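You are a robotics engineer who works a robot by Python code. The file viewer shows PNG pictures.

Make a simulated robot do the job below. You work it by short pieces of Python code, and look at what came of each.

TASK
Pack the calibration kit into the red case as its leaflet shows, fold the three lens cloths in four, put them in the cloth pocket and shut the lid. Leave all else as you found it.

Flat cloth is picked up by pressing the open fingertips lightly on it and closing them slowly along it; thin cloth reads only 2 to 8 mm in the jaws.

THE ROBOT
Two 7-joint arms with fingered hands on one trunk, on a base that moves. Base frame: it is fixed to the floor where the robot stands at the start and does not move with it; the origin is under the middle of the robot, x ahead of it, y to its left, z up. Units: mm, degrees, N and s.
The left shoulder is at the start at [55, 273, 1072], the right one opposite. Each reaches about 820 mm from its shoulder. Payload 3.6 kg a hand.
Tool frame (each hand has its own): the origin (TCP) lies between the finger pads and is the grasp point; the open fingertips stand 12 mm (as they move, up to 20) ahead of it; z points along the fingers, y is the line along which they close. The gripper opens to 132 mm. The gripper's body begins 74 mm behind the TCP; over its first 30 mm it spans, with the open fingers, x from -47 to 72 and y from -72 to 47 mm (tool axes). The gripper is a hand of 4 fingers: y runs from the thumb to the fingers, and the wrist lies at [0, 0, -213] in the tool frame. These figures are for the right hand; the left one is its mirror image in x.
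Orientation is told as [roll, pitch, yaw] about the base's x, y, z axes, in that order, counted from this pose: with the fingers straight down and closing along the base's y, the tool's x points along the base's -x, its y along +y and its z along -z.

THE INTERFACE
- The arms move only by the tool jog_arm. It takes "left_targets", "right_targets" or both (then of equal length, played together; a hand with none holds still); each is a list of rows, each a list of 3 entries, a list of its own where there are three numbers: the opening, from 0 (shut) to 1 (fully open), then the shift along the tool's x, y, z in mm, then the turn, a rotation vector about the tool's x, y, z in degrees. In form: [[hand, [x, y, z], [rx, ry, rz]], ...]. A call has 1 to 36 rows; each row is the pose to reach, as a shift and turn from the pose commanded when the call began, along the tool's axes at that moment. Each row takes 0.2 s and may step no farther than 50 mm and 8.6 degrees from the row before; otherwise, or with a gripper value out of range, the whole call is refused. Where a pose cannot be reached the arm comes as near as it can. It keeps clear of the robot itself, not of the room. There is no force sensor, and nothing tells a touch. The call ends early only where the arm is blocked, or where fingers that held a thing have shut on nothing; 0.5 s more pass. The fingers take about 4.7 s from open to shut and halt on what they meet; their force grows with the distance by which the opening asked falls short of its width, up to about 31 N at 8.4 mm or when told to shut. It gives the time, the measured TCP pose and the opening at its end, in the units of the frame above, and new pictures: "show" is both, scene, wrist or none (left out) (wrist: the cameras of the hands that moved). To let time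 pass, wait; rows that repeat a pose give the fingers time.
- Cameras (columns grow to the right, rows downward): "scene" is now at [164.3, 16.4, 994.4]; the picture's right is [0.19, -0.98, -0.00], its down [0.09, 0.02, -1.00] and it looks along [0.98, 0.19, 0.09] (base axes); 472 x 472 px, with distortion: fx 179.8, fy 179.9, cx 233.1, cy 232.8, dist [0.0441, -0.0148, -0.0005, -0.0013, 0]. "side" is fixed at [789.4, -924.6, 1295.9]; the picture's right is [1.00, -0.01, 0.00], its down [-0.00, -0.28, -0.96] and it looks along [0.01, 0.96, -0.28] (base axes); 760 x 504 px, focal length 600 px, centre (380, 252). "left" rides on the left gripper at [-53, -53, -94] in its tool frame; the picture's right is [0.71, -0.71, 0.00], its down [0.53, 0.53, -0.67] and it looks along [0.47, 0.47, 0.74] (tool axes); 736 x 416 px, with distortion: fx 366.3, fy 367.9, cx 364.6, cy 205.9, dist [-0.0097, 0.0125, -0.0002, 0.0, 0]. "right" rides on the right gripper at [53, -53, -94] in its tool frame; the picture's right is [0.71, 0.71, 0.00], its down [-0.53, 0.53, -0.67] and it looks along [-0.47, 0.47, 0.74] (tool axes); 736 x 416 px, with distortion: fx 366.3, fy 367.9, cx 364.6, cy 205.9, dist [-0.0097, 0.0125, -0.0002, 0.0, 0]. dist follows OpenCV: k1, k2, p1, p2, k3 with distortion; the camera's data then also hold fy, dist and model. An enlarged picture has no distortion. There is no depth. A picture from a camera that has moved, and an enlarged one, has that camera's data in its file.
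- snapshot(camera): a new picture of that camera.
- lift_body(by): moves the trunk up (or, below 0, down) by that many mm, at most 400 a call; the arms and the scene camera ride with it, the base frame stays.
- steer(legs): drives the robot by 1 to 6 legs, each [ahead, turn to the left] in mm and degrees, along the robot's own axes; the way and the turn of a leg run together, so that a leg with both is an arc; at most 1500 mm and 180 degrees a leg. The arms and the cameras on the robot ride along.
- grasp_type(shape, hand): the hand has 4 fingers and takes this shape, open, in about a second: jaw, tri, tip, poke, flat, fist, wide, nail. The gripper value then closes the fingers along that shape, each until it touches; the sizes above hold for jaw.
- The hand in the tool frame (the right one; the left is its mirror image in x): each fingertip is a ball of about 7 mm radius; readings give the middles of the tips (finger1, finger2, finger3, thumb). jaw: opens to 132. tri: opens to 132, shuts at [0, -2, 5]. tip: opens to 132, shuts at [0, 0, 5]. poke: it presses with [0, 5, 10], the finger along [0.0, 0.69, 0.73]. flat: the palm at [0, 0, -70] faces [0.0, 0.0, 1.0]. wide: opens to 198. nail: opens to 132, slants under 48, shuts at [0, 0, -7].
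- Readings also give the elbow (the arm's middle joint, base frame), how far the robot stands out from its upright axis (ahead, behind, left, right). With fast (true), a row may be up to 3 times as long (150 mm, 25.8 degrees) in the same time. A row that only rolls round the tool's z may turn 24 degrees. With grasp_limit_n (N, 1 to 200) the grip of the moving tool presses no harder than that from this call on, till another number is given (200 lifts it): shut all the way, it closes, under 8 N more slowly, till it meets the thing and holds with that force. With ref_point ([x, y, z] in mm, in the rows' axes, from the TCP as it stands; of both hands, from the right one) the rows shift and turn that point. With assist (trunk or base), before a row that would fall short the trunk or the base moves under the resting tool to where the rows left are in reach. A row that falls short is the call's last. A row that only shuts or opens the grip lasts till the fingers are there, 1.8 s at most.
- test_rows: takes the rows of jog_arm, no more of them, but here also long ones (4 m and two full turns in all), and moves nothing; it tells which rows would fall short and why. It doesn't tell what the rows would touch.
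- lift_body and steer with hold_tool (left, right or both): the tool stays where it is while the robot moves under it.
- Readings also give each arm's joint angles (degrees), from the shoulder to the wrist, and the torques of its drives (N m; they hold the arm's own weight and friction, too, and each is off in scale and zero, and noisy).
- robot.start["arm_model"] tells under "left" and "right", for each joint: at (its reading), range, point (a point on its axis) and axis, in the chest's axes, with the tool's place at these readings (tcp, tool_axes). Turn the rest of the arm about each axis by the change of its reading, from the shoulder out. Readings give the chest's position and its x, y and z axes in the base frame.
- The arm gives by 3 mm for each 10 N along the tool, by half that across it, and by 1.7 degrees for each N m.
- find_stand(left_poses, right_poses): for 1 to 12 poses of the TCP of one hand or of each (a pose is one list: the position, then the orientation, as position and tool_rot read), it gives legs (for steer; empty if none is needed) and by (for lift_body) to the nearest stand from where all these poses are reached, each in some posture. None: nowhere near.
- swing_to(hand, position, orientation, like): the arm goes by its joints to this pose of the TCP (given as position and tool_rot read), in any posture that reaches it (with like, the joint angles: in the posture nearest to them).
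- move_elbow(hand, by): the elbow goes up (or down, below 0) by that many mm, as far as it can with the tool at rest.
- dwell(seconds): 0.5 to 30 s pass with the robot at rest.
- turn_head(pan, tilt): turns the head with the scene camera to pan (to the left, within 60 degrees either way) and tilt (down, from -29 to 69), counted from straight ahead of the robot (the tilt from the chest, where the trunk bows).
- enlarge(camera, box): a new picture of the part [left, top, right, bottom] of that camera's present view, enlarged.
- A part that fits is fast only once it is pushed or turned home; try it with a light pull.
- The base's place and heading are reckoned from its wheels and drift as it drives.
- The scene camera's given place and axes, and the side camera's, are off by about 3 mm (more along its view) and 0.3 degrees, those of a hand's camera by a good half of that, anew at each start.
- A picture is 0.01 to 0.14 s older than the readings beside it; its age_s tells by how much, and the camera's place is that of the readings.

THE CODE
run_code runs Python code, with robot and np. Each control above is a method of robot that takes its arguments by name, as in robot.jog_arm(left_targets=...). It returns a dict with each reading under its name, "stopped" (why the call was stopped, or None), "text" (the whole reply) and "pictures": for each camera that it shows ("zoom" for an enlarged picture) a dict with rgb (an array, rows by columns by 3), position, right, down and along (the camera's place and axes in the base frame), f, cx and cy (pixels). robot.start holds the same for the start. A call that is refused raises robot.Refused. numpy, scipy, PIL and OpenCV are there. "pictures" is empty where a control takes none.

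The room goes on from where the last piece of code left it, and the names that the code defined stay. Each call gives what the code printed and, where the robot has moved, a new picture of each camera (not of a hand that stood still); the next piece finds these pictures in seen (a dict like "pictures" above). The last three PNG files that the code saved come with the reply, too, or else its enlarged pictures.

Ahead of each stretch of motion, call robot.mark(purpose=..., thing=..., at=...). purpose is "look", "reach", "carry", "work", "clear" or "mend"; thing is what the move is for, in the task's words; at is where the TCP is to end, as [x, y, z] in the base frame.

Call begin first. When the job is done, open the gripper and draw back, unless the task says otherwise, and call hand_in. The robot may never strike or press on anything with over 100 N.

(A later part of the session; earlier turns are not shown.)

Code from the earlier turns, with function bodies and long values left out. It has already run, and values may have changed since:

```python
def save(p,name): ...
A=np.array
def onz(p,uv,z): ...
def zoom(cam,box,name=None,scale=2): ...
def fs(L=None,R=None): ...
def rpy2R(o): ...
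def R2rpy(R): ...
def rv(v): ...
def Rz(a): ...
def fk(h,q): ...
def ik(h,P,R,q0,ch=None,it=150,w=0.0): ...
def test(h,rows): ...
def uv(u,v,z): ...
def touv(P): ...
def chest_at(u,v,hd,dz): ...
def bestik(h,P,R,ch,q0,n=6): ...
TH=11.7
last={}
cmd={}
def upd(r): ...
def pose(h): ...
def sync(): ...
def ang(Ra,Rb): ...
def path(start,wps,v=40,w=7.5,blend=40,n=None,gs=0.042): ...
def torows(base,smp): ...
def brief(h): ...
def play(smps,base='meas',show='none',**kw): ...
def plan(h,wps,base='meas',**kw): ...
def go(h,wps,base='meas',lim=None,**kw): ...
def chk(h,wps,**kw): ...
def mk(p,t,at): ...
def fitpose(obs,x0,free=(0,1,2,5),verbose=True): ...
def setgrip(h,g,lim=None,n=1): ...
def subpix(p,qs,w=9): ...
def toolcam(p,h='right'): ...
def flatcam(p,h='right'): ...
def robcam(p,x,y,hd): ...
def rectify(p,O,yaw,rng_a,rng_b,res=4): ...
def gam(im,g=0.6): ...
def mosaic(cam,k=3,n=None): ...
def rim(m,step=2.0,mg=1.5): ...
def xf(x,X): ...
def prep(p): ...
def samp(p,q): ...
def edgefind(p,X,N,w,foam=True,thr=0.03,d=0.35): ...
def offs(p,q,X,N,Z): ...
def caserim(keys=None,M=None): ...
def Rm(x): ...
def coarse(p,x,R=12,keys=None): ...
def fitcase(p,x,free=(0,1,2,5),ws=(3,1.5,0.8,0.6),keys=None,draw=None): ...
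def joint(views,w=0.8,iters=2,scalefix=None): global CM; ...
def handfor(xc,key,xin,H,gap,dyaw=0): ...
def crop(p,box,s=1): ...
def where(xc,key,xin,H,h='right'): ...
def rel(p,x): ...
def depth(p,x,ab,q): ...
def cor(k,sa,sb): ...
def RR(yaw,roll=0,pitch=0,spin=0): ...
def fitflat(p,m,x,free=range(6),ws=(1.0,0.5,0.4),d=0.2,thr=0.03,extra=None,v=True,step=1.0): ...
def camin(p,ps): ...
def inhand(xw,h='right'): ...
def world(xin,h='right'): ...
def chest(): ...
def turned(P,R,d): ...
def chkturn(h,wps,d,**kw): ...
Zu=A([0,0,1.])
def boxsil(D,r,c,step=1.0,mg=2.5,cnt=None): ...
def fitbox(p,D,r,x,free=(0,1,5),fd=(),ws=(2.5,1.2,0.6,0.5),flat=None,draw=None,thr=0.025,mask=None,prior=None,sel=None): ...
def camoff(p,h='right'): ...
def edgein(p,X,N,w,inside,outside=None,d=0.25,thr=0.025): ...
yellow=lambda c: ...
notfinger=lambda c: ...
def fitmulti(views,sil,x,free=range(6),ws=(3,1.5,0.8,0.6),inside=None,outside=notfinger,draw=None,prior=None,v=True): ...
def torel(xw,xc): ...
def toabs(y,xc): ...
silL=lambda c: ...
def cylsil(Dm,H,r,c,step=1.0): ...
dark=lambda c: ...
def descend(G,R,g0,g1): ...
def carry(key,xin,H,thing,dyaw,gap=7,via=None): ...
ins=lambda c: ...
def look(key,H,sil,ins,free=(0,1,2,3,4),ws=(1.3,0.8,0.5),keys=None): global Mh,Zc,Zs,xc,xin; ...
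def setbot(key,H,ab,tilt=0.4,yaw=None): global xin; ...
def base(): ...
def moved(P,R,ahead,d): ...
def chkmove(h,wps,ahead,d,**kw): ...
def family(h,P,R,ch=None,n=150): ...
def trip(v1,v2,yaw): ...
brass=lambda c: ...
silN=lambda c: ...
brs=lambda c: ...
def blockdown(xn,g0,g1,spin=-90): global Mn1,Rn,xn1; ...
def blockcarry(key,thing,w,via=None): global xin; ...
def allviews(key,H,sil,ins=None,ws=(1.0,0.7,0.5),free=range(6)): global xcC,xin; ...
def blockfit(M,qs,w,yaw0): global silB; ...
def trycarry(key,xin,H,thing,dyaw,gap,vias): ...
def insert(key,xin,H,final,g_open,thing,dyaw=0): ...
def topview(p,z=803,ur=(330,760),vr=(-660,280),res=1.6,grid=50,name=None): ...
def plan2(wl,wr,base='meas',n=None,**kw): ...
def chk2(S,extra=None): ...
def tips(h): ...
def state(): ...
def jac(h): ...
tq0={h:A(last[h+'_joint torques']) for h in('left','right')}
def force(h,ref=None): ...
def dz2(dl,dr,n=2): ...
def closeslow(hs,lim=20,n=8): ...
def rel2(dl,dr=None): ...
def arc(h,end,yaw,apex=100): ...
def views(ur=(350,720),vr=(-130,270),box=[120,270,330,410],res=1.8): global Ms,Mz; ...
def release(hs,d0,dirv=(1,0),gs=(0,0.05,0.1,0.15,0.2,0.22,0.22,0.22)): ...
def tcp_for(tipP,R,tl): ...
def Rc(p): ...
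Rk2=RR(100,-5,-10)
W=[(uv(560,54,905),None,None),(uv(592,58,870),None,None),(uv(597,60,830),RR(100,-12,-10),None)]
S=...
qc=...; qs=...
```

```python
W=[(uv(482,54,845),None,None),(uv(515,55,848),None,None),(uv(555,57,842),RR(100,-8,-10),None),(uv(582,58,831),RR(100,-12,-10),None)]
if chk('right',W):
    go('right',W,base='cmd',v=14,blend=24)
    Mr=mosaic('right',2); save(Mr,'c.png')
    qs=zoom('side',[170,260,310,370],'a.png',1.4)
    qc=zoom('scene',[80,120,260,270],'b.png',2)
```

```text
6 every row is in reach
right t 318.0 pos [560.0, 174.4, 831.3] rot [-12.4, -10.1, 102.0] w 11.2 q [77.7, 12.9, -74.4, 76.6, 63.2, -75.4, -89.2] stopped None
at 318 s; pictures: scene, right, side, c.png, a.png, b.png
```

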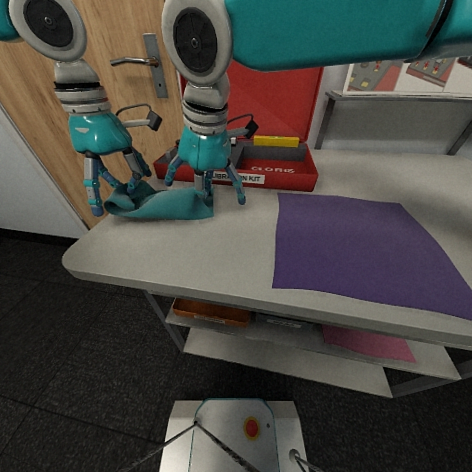

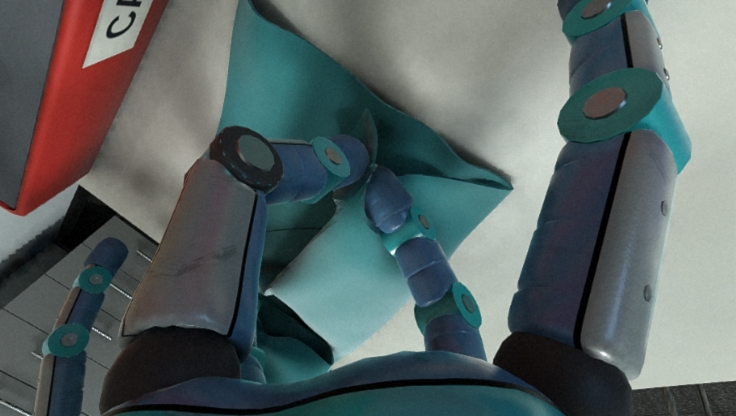

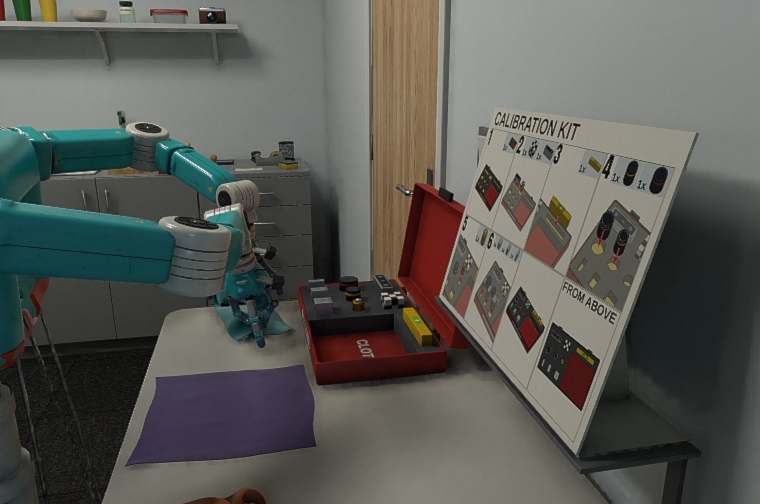

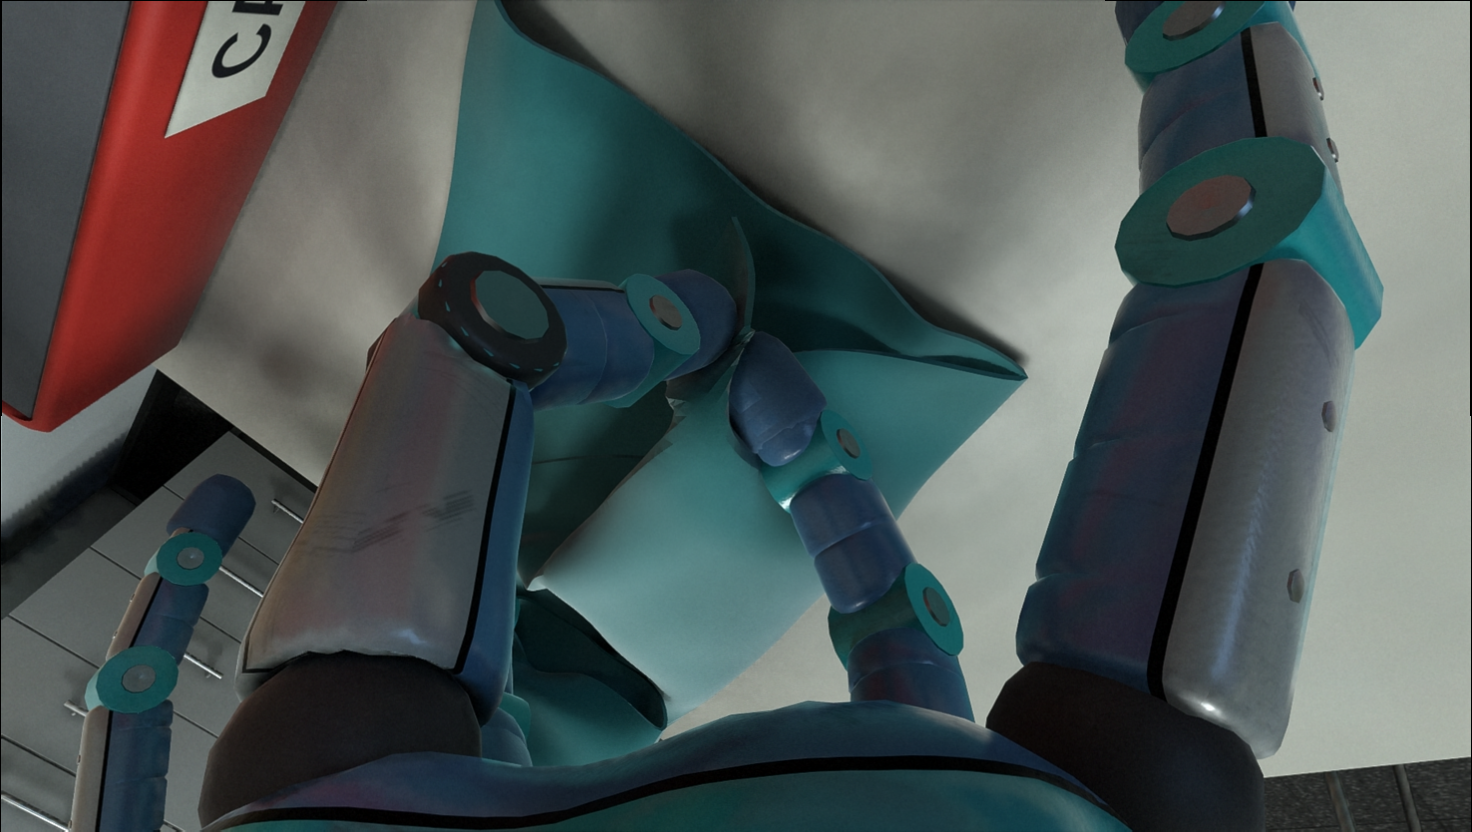

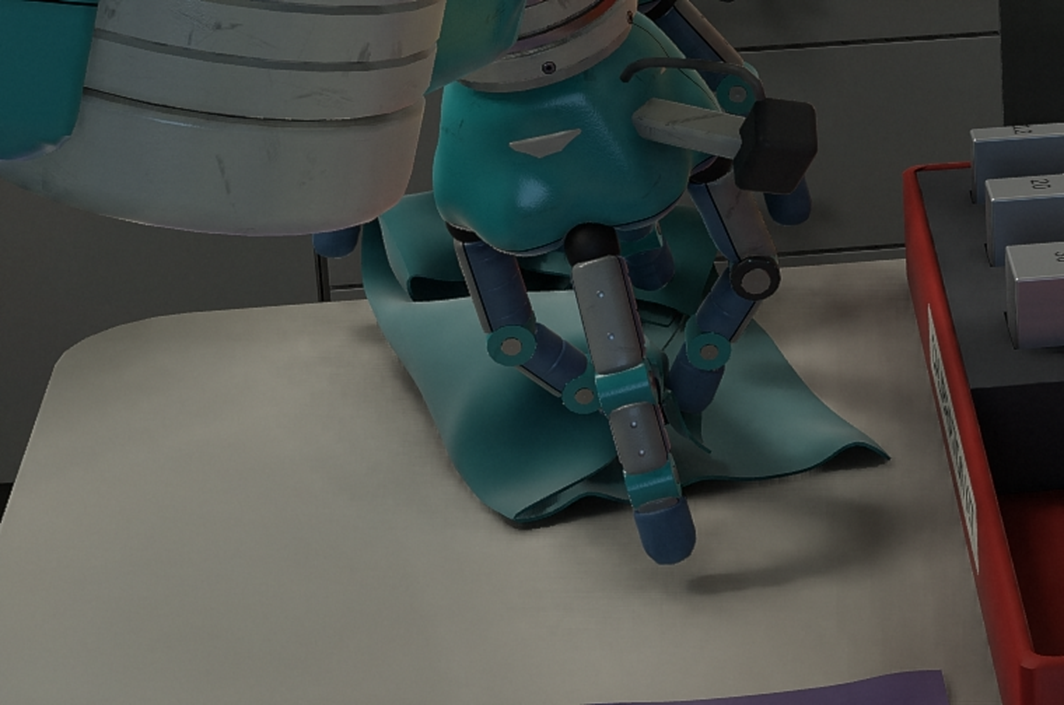

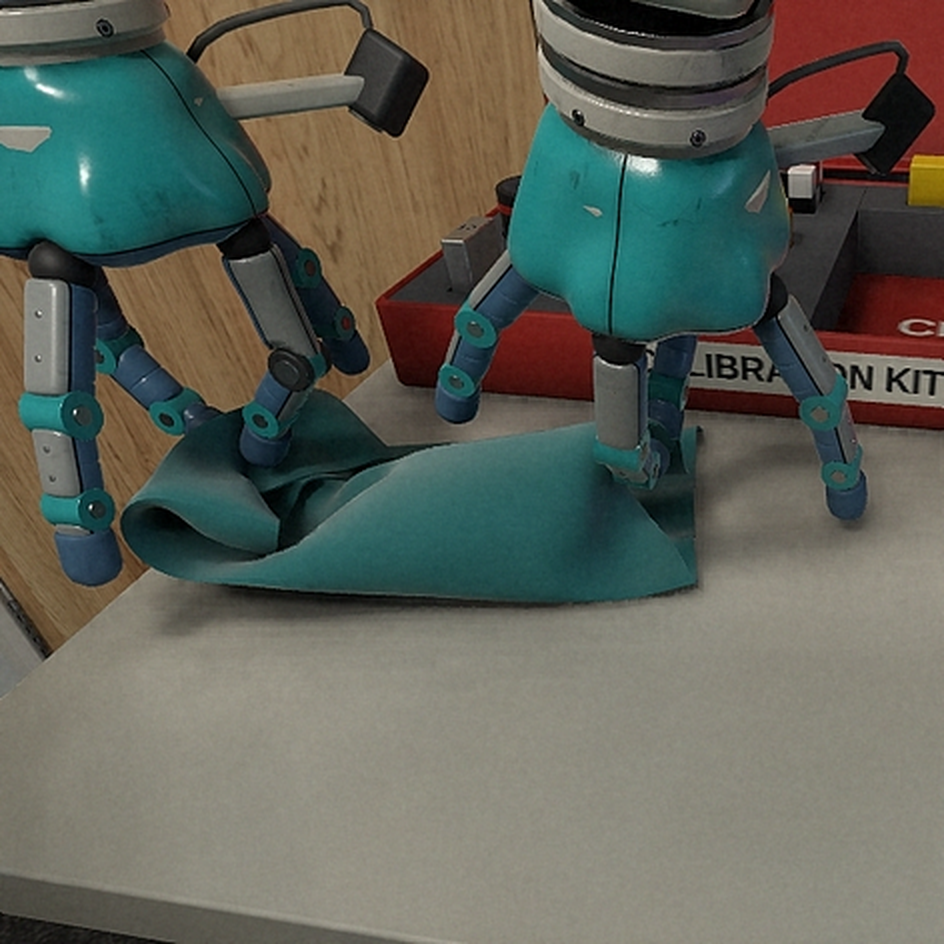

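```python
Pq,Rq=cmd['right']; dv=Rz(TH)@A([1,0,0.])
S=[(Pq+dv*f_+Zu*z,Rq,g) for (f_,z),g in zip([(0,-3),(2,-4),(7,-4),(13,-3),(20,1),(26,10),(28,25),(26,42)],(0,0.05,0.1,0.15,0.2,0.22,0.22,0.22))]
S+=path((S[-1][0],Rq,0.22),[(uv(560,-40,900),None,None),(uv(470,-200,900),RR(101),None)],v=40,blend=60)
mk('clear','teal lens cloth',uv(470,-200,900))
if chk2({'right':S}):
    play({'right':S},'cmd')
    views(ur=(400,680),vr=(-40,250),box=[170,270,310,370],res=2.6)
    qc=zoom('scene',[80,140,260,270],'c.png',2)
```

```text
['every row is in reach']
right t 321.9 pos [501.2, -101.0, 900.2] rot [-0.1, 0.1, 100.8] w 30.2 q [70.7, 55.3, -67.2, 130.9, 83.3, -90.6, -79.9] stopped None
at 322 s; pictures: scene, right, side, b.png, a.png, c.png
```

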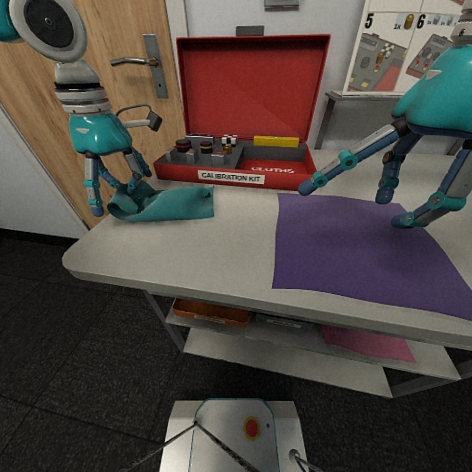

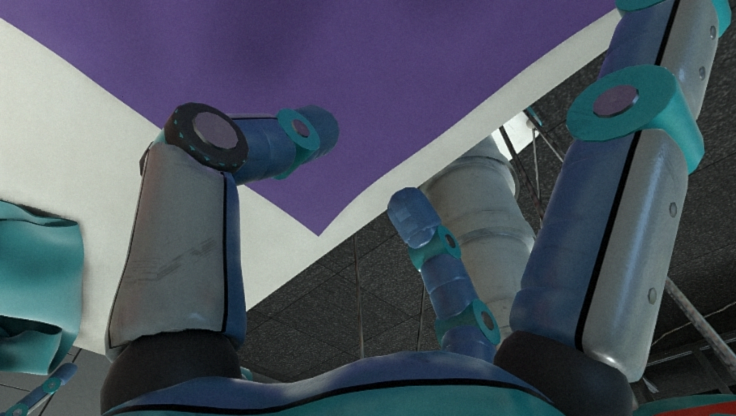

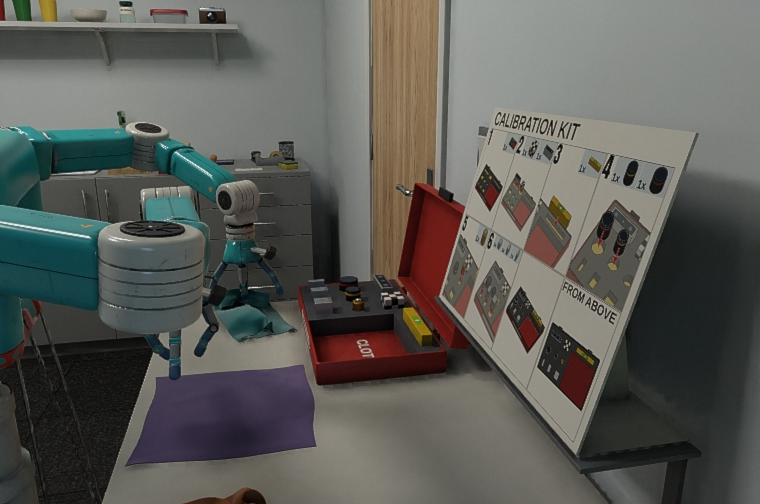

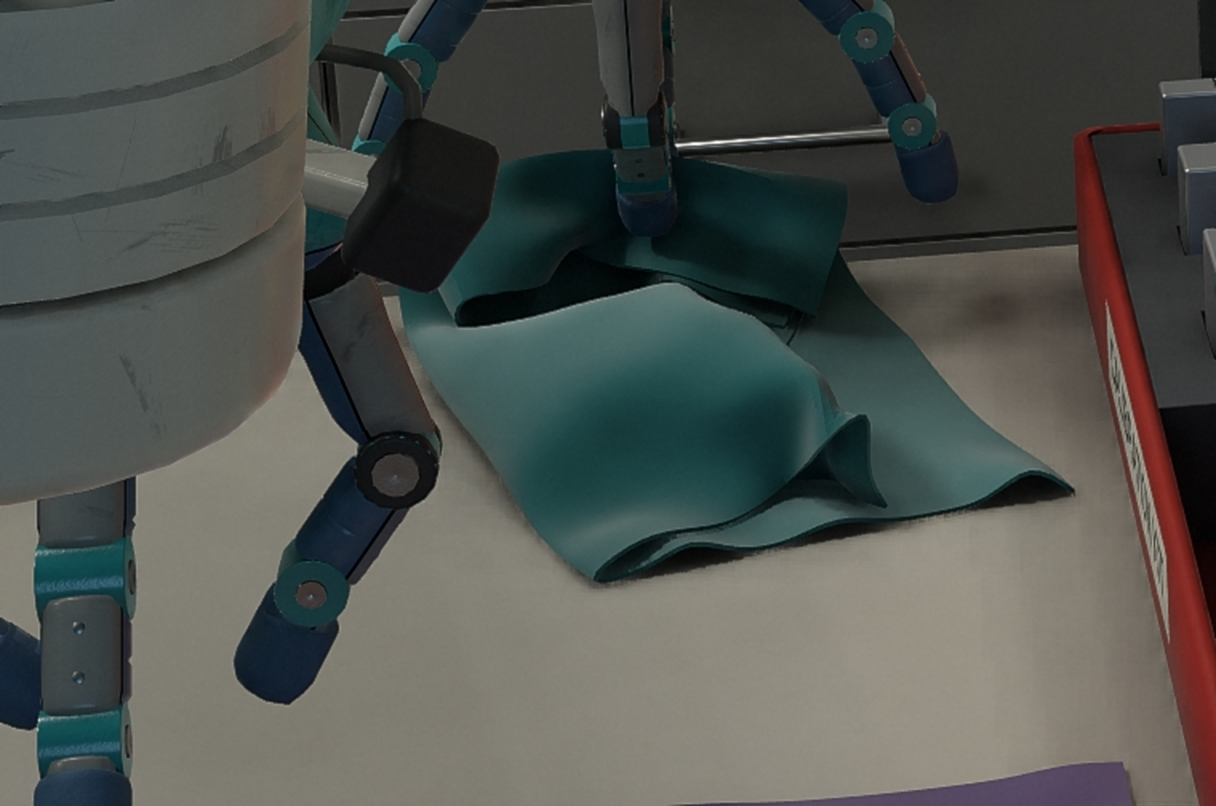

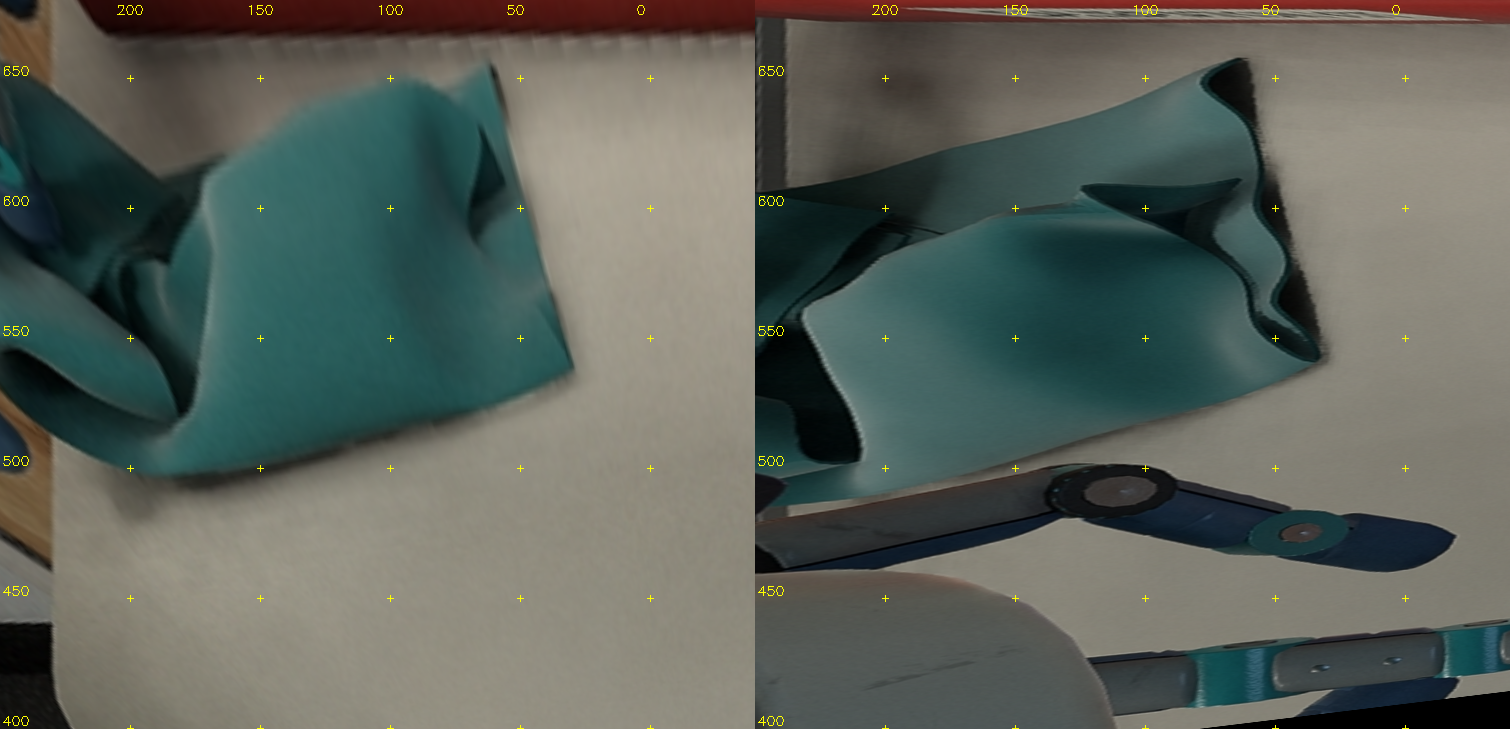

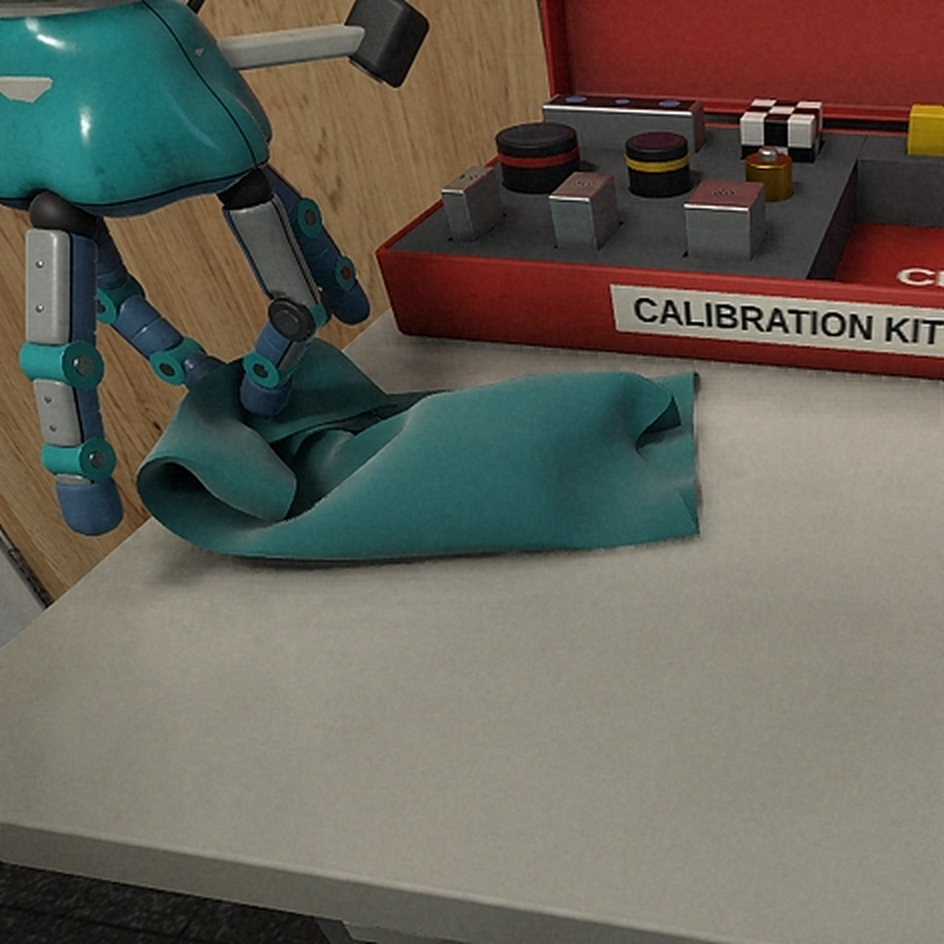

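```python
mk('mend','teal lens cloth',uv(530,110,992))
W=[(uv(548,205,900),None,None),(uv(540,160,960),None,None),(uv(530,110,992),None,None)]
if chk('left',W):
    go('left',W,base='cmd',v=24,blend=40)
    qs=zoom('side',[150,220,320,380],'b.png',1.4)
    qc=zoom('scene',[80,60,300,280],'a.png',2)
```

```text
8 every row is in reach
left t 324.6 pos [496.8, 215.2, 992.2] rot [-0.1, 0.1, 10.1] w 12.9 q [96.7, 46.3, -78.6, 100.2, -78.2, 86.1, -28.5] stopped None
at 325 s; pictures: scene, left, side, b.png, a.png
```

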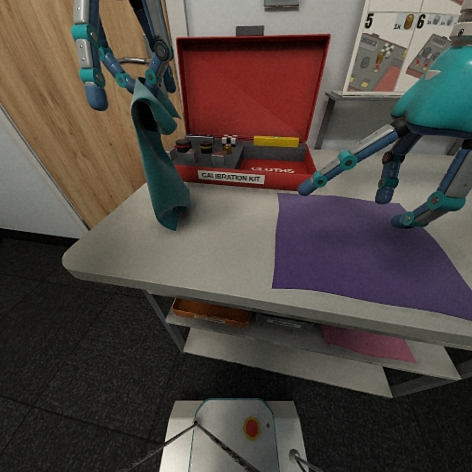

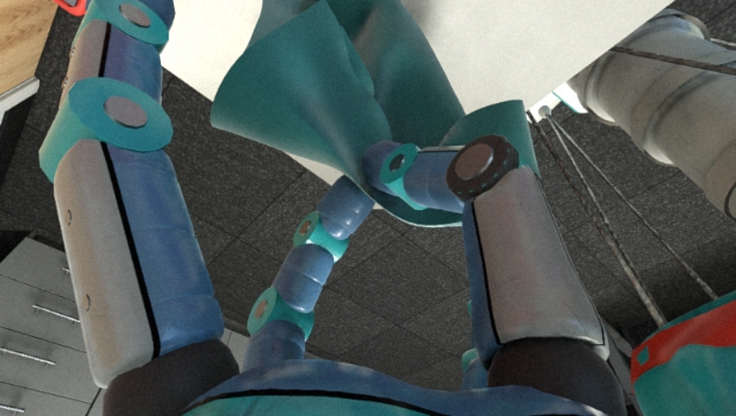

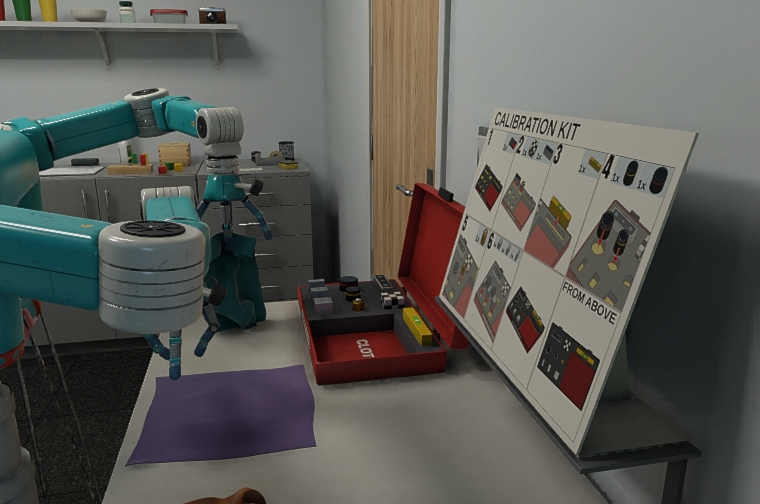

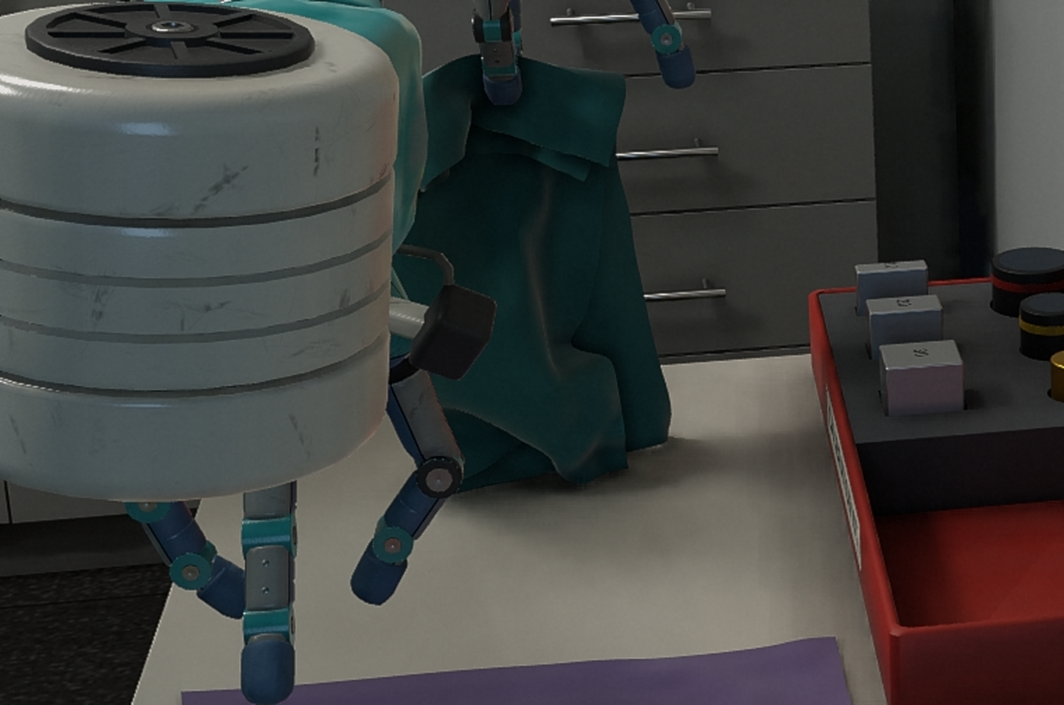

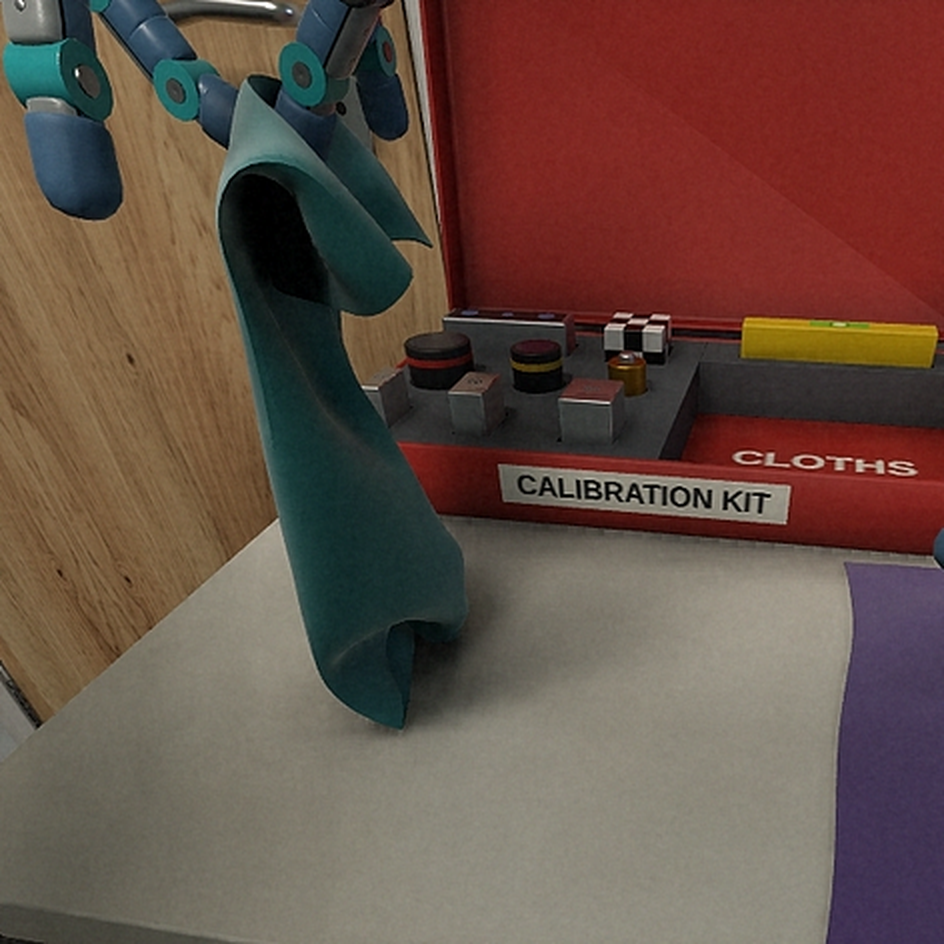

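```python
mk('work','teal lens cloth',uv(535,190,862))
W1=[(uv(528,100,1020),None,None),(uv(526,-25,1022),None,None)]
W2=[(uv(526,-8,1008),None,None),(uv(526,35,992),None,None),(uv(528,85,966),None,None),(uv(531,140,932),None,None),(uv(535,177,890),None,None),(uv(535,190,862),None,None)]
if chk('left',W1+W2):
    S=plan('left',W1,'cmd',v=28,blend=40)
    S2=path((S[-1][0],S[-1][1],0),W2,v=20,blend=20)
    play({'left':S+[S[-1]]+S2},'cmd')
    views(ur=(400,680),vr=(-40,250),box=[170,260,300,370],res=2.6)
    qc=zoom('scene',[80,140,260,270],'c.png',2)
```

```text
13 every row is in reach
left t 330.4 pos [486.1, 294.7, 862.2] rot [-0.2, 0.1, 10.1] w 12.9 q [83.4, 52.0, -87.0, 100.1, -89.7, 73.7, -37.1] stopped None
at 331 s; pictures: scene, left, side, b.png, a.png, c.png
```

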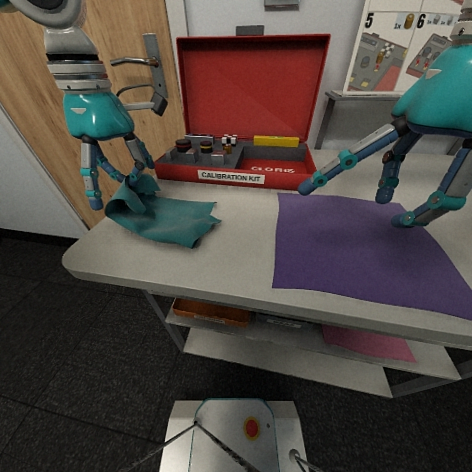

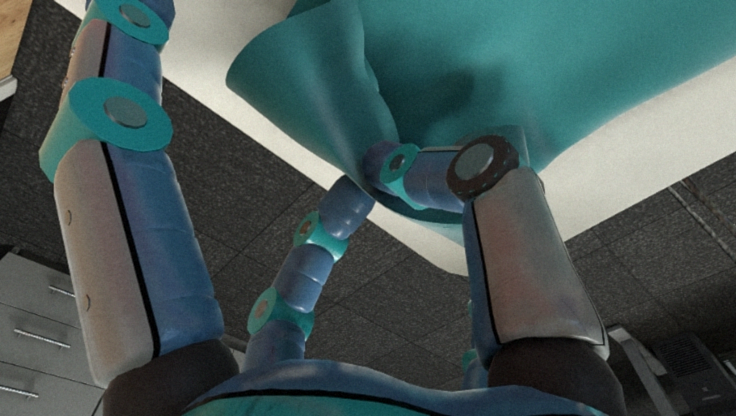

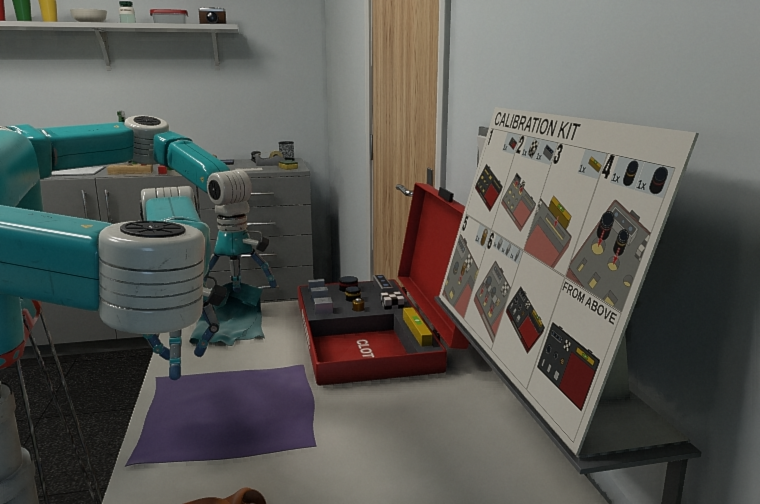

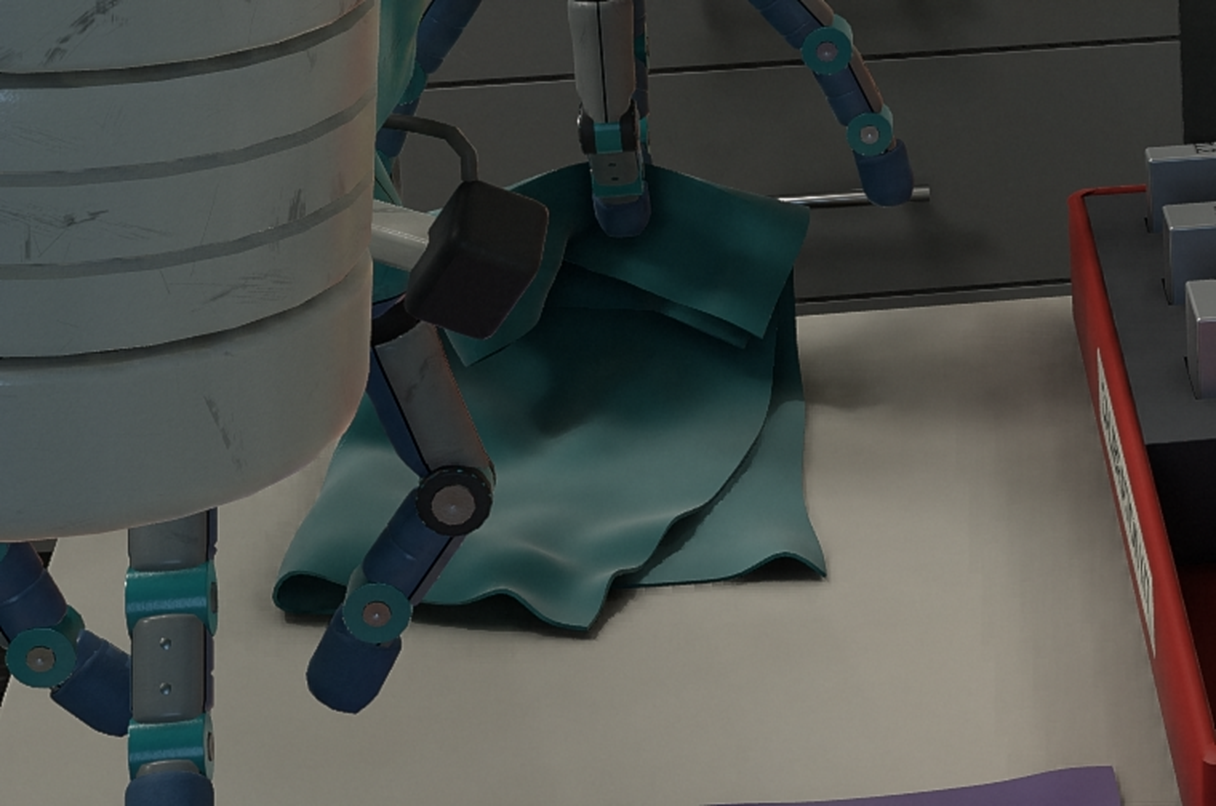

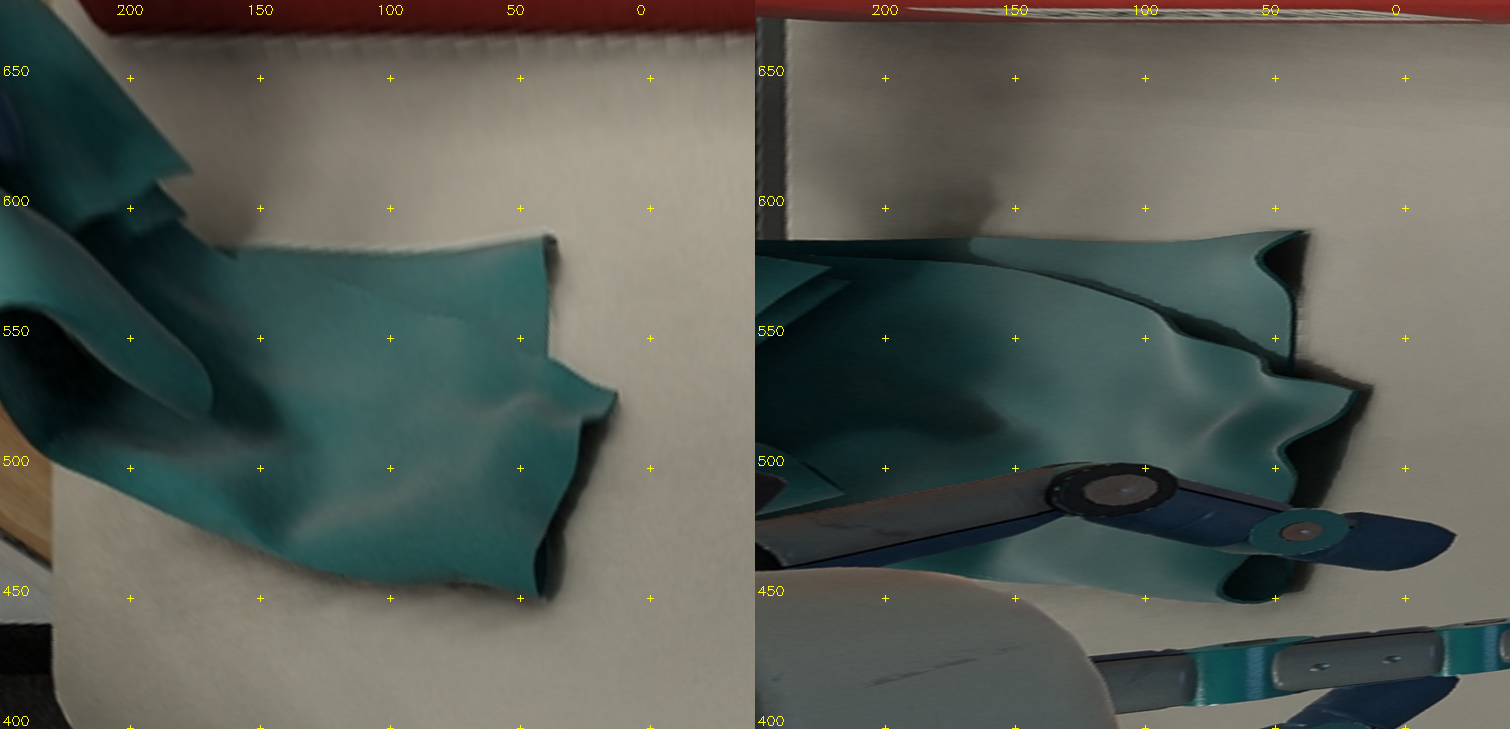

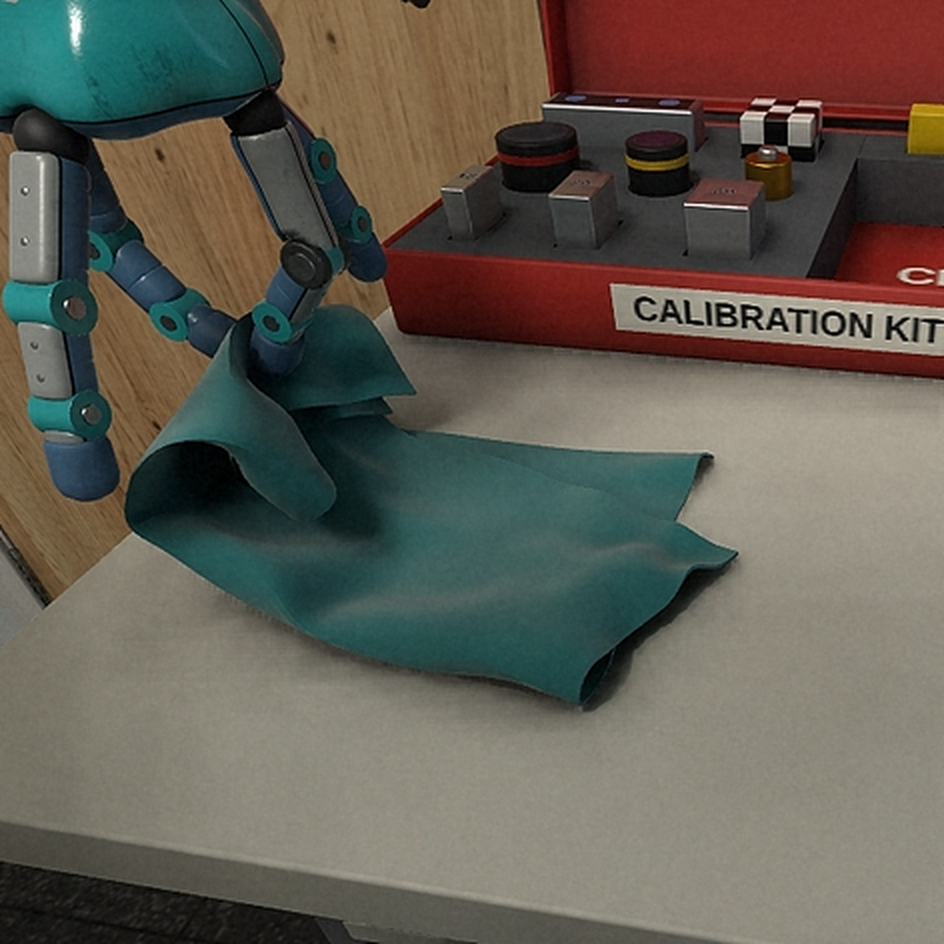

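```python
Rr=RR(-10,0.3)
W=[(uv(500,-60,885),RR(30),None),(uv(527,40,838),Rr,0.19)]
if chk('right',W+[(uv(527,42,810),None,None),(uv(470,-50,900),RR(-45),None),(uv(560,-47,1050),RR(-78),None),(uv(620,-47,1050),RR(-78),None),(uv(385,-47,890),None,None),(uv(540,-47,822),None,None)]):
    mk('mend','teal lens cloth',uv(527,42,811))
    go('right',W,v=35,blend=60)
    Mr=mosaic('right',2); save(Mr,'c.png')
    topview(Mr,z=803,ur=(430,630),vr=(-30,130),res=4,grid=20,name='a.png'); state(); print([touv(t).round(1) for t in tips('right')])
```

```text
20 every row is in reach
right t 335.0 pos [507.7, 146.5, 838.7] rot [0.3, -0.1, -10.0] w 23.8 q [76.2, 8.9, -68.4, 75.5, 71.2, -91.0, 20.2] stopped None
left uv [535.5 189.8 862. ] cmd z 862.0 w 12.9 [[-74.8, 0.4, 4.0], [-0.6, 4.8, 0.4], [76.3, -0.5, 4.0], [-0.2, -7.5, 3.5]] [14.22, 4.44, 5.84, -0.51, -0.01, -0.04, 0.0]
right uv [526.9  40.5 838.7] cmd z 838.0 w 23.8 [[96.7, 0.3, -9.9], [-0.2, 20.0, 6.2], [-93.0, 0.5, -5.7], [0.2, -19.1, 4.6]] [13.1, 3.56, 5.46, 1.84, -0.15, -0.08, -0.11]
[array([437.1,  76.5, 848.4]), array([534.5,  59. , 832.6]), array([613.4,   6.6, 844.6]), array([519.6,  22.8, 834. ])]
at 335 s; pictures: scene, right, side, c.png, a.png
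```

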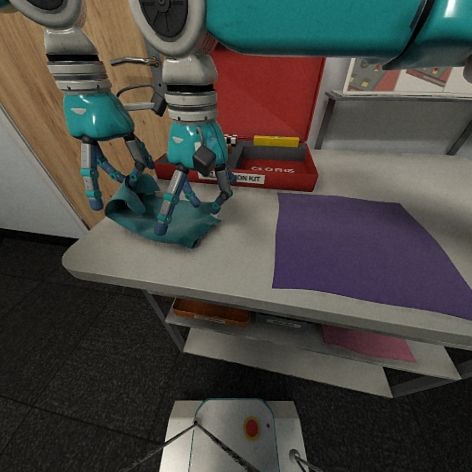

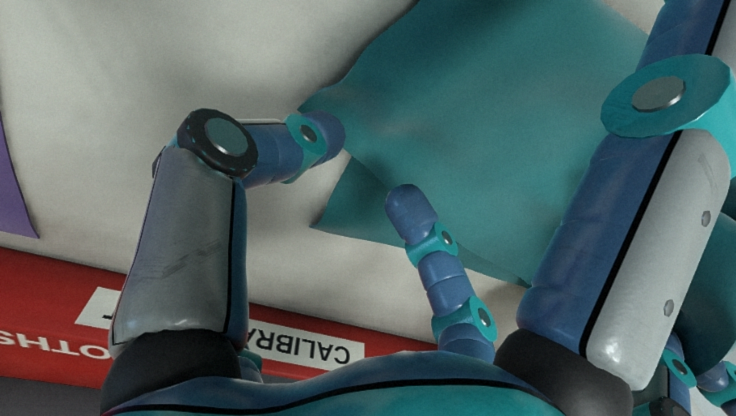

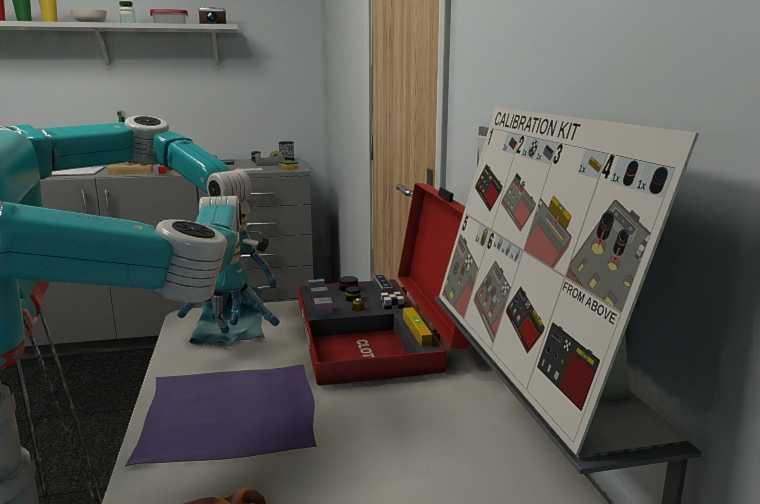

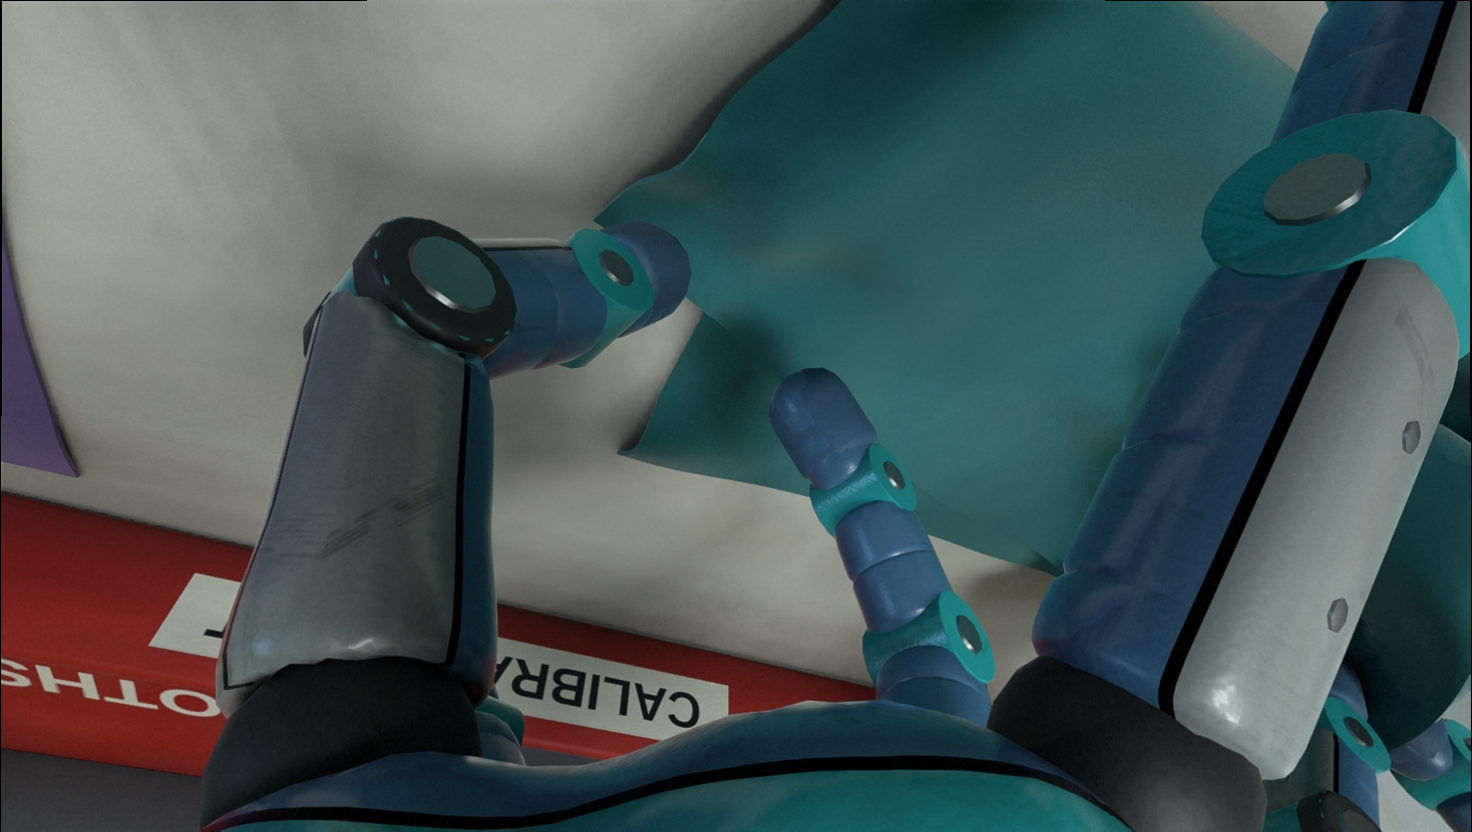

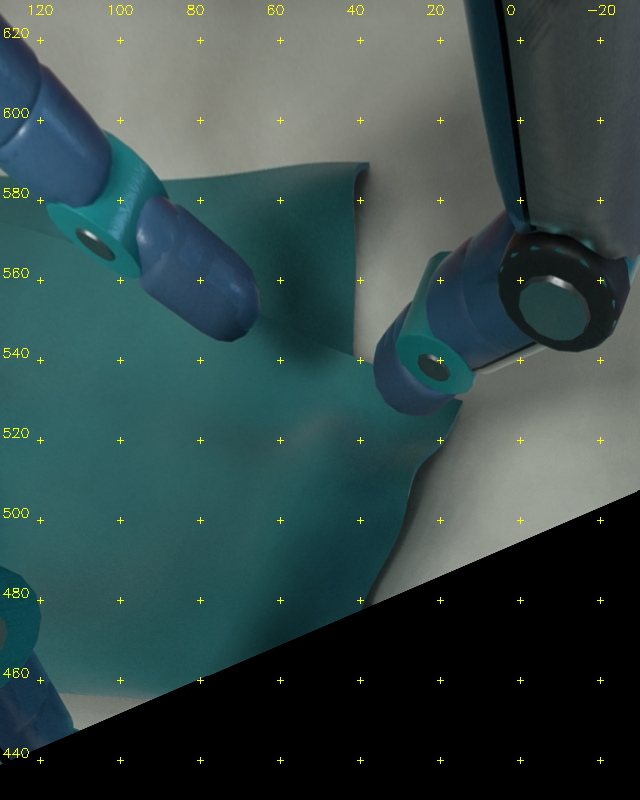

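```python
def pinch_seq(h,P,R,g0,still='finger',zc=-0.3,lift=True):
    """P = pressed TCP with opening g0; one tip stands still (or None) while closing"""
    y0=7+66*g0; sg={'finger':1,'thumb':-1,None:0}[still]; S=[]
    gl=list(np.arange(g0-0.02,0.1,-0.02))+[0.1,0.1]
    for g in gl:
        y=np.interp(g,[0.1,0.12,0.14,0.16,0.18,0.4],[7,8,11.5,15,18.3,33.4])
        S.append((P+R@A([0,sg*(y0-y),0])+[0,0,zc],R,float(g)))
    if lift:
        Pe=S[-1][0]; S+=[(Pe+[0,0,2],R,0.0),(Pe+[0,0,9],R,0.0)]
    return S
P=uv(526,44,809.8)
tq0['right']=A(last['right_joint torques'])
go('right',[(uv(526,44,820),Rr,None),(P,None,None)],base='cmd',v=12,blend=0); print(force('right'),last['right_joint torques'],tq0['right'])
S=pinch_seq('right',P,Rr,0.19)
S+=path((S[-1][0],Rr,0),[(uv(522,45,845),None,None)],v=14)
play({'right':S},'cmd',grasp_limit_n=20); state()
Mr=mosaic('right',2); save(Mr,'c.png')
qs=zoom('side',[170,260,310,370],'a.png',1.4)
```

```text
right t 336.4 pos [505.8, 150.3, 813.1] rot [0.6, -0.2, -9.8] w 25.5 q [74.3, 7.2, -70.1, 72.8, 69.2, -88.4, 19.0] stopped None
[1.92 1.26 5.35] [10.5, 2.82, 3.58, 2.0, 0.01, -0.32, -0.04] [13.1   3.56  5.46  1.84 -0.15 -0.08 -0.11]
right t 339.8 pos [502.3, 150.3, 845.5] rot [0.4, -0.2, -9.9] w 9.8 q [77.4, 8.5, -68.6, 75.8, 72.2, -91.2, 21.1] stopped None
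left uv [535.5 189.8 862.1] cmd z 862.0 w 12.9 [[-74.8, 0.4, 4.0], [-0.6, 4.8, 0.4], [76.3, -0.5, 4.0], [-0.2, -7.5, 3.5]] [14.33, 4.88, 5.9, -0.29, -0.01, -0.02, 0.02]
right uv [522.3  45.3 845.5] cmd z 845.0 w 9.8 [[79.2, 0.4, 2.2], [-0.4, 6.2, 1.9], [-75.2, 0.0, 3.9], [1.1, -5.8, 2.7]] [12.96, 2.54, 4.91, 1.73, -0.03, -0.19, -0.14]
at 340 s; pictures: scene, right, side, c.png, a.png
```

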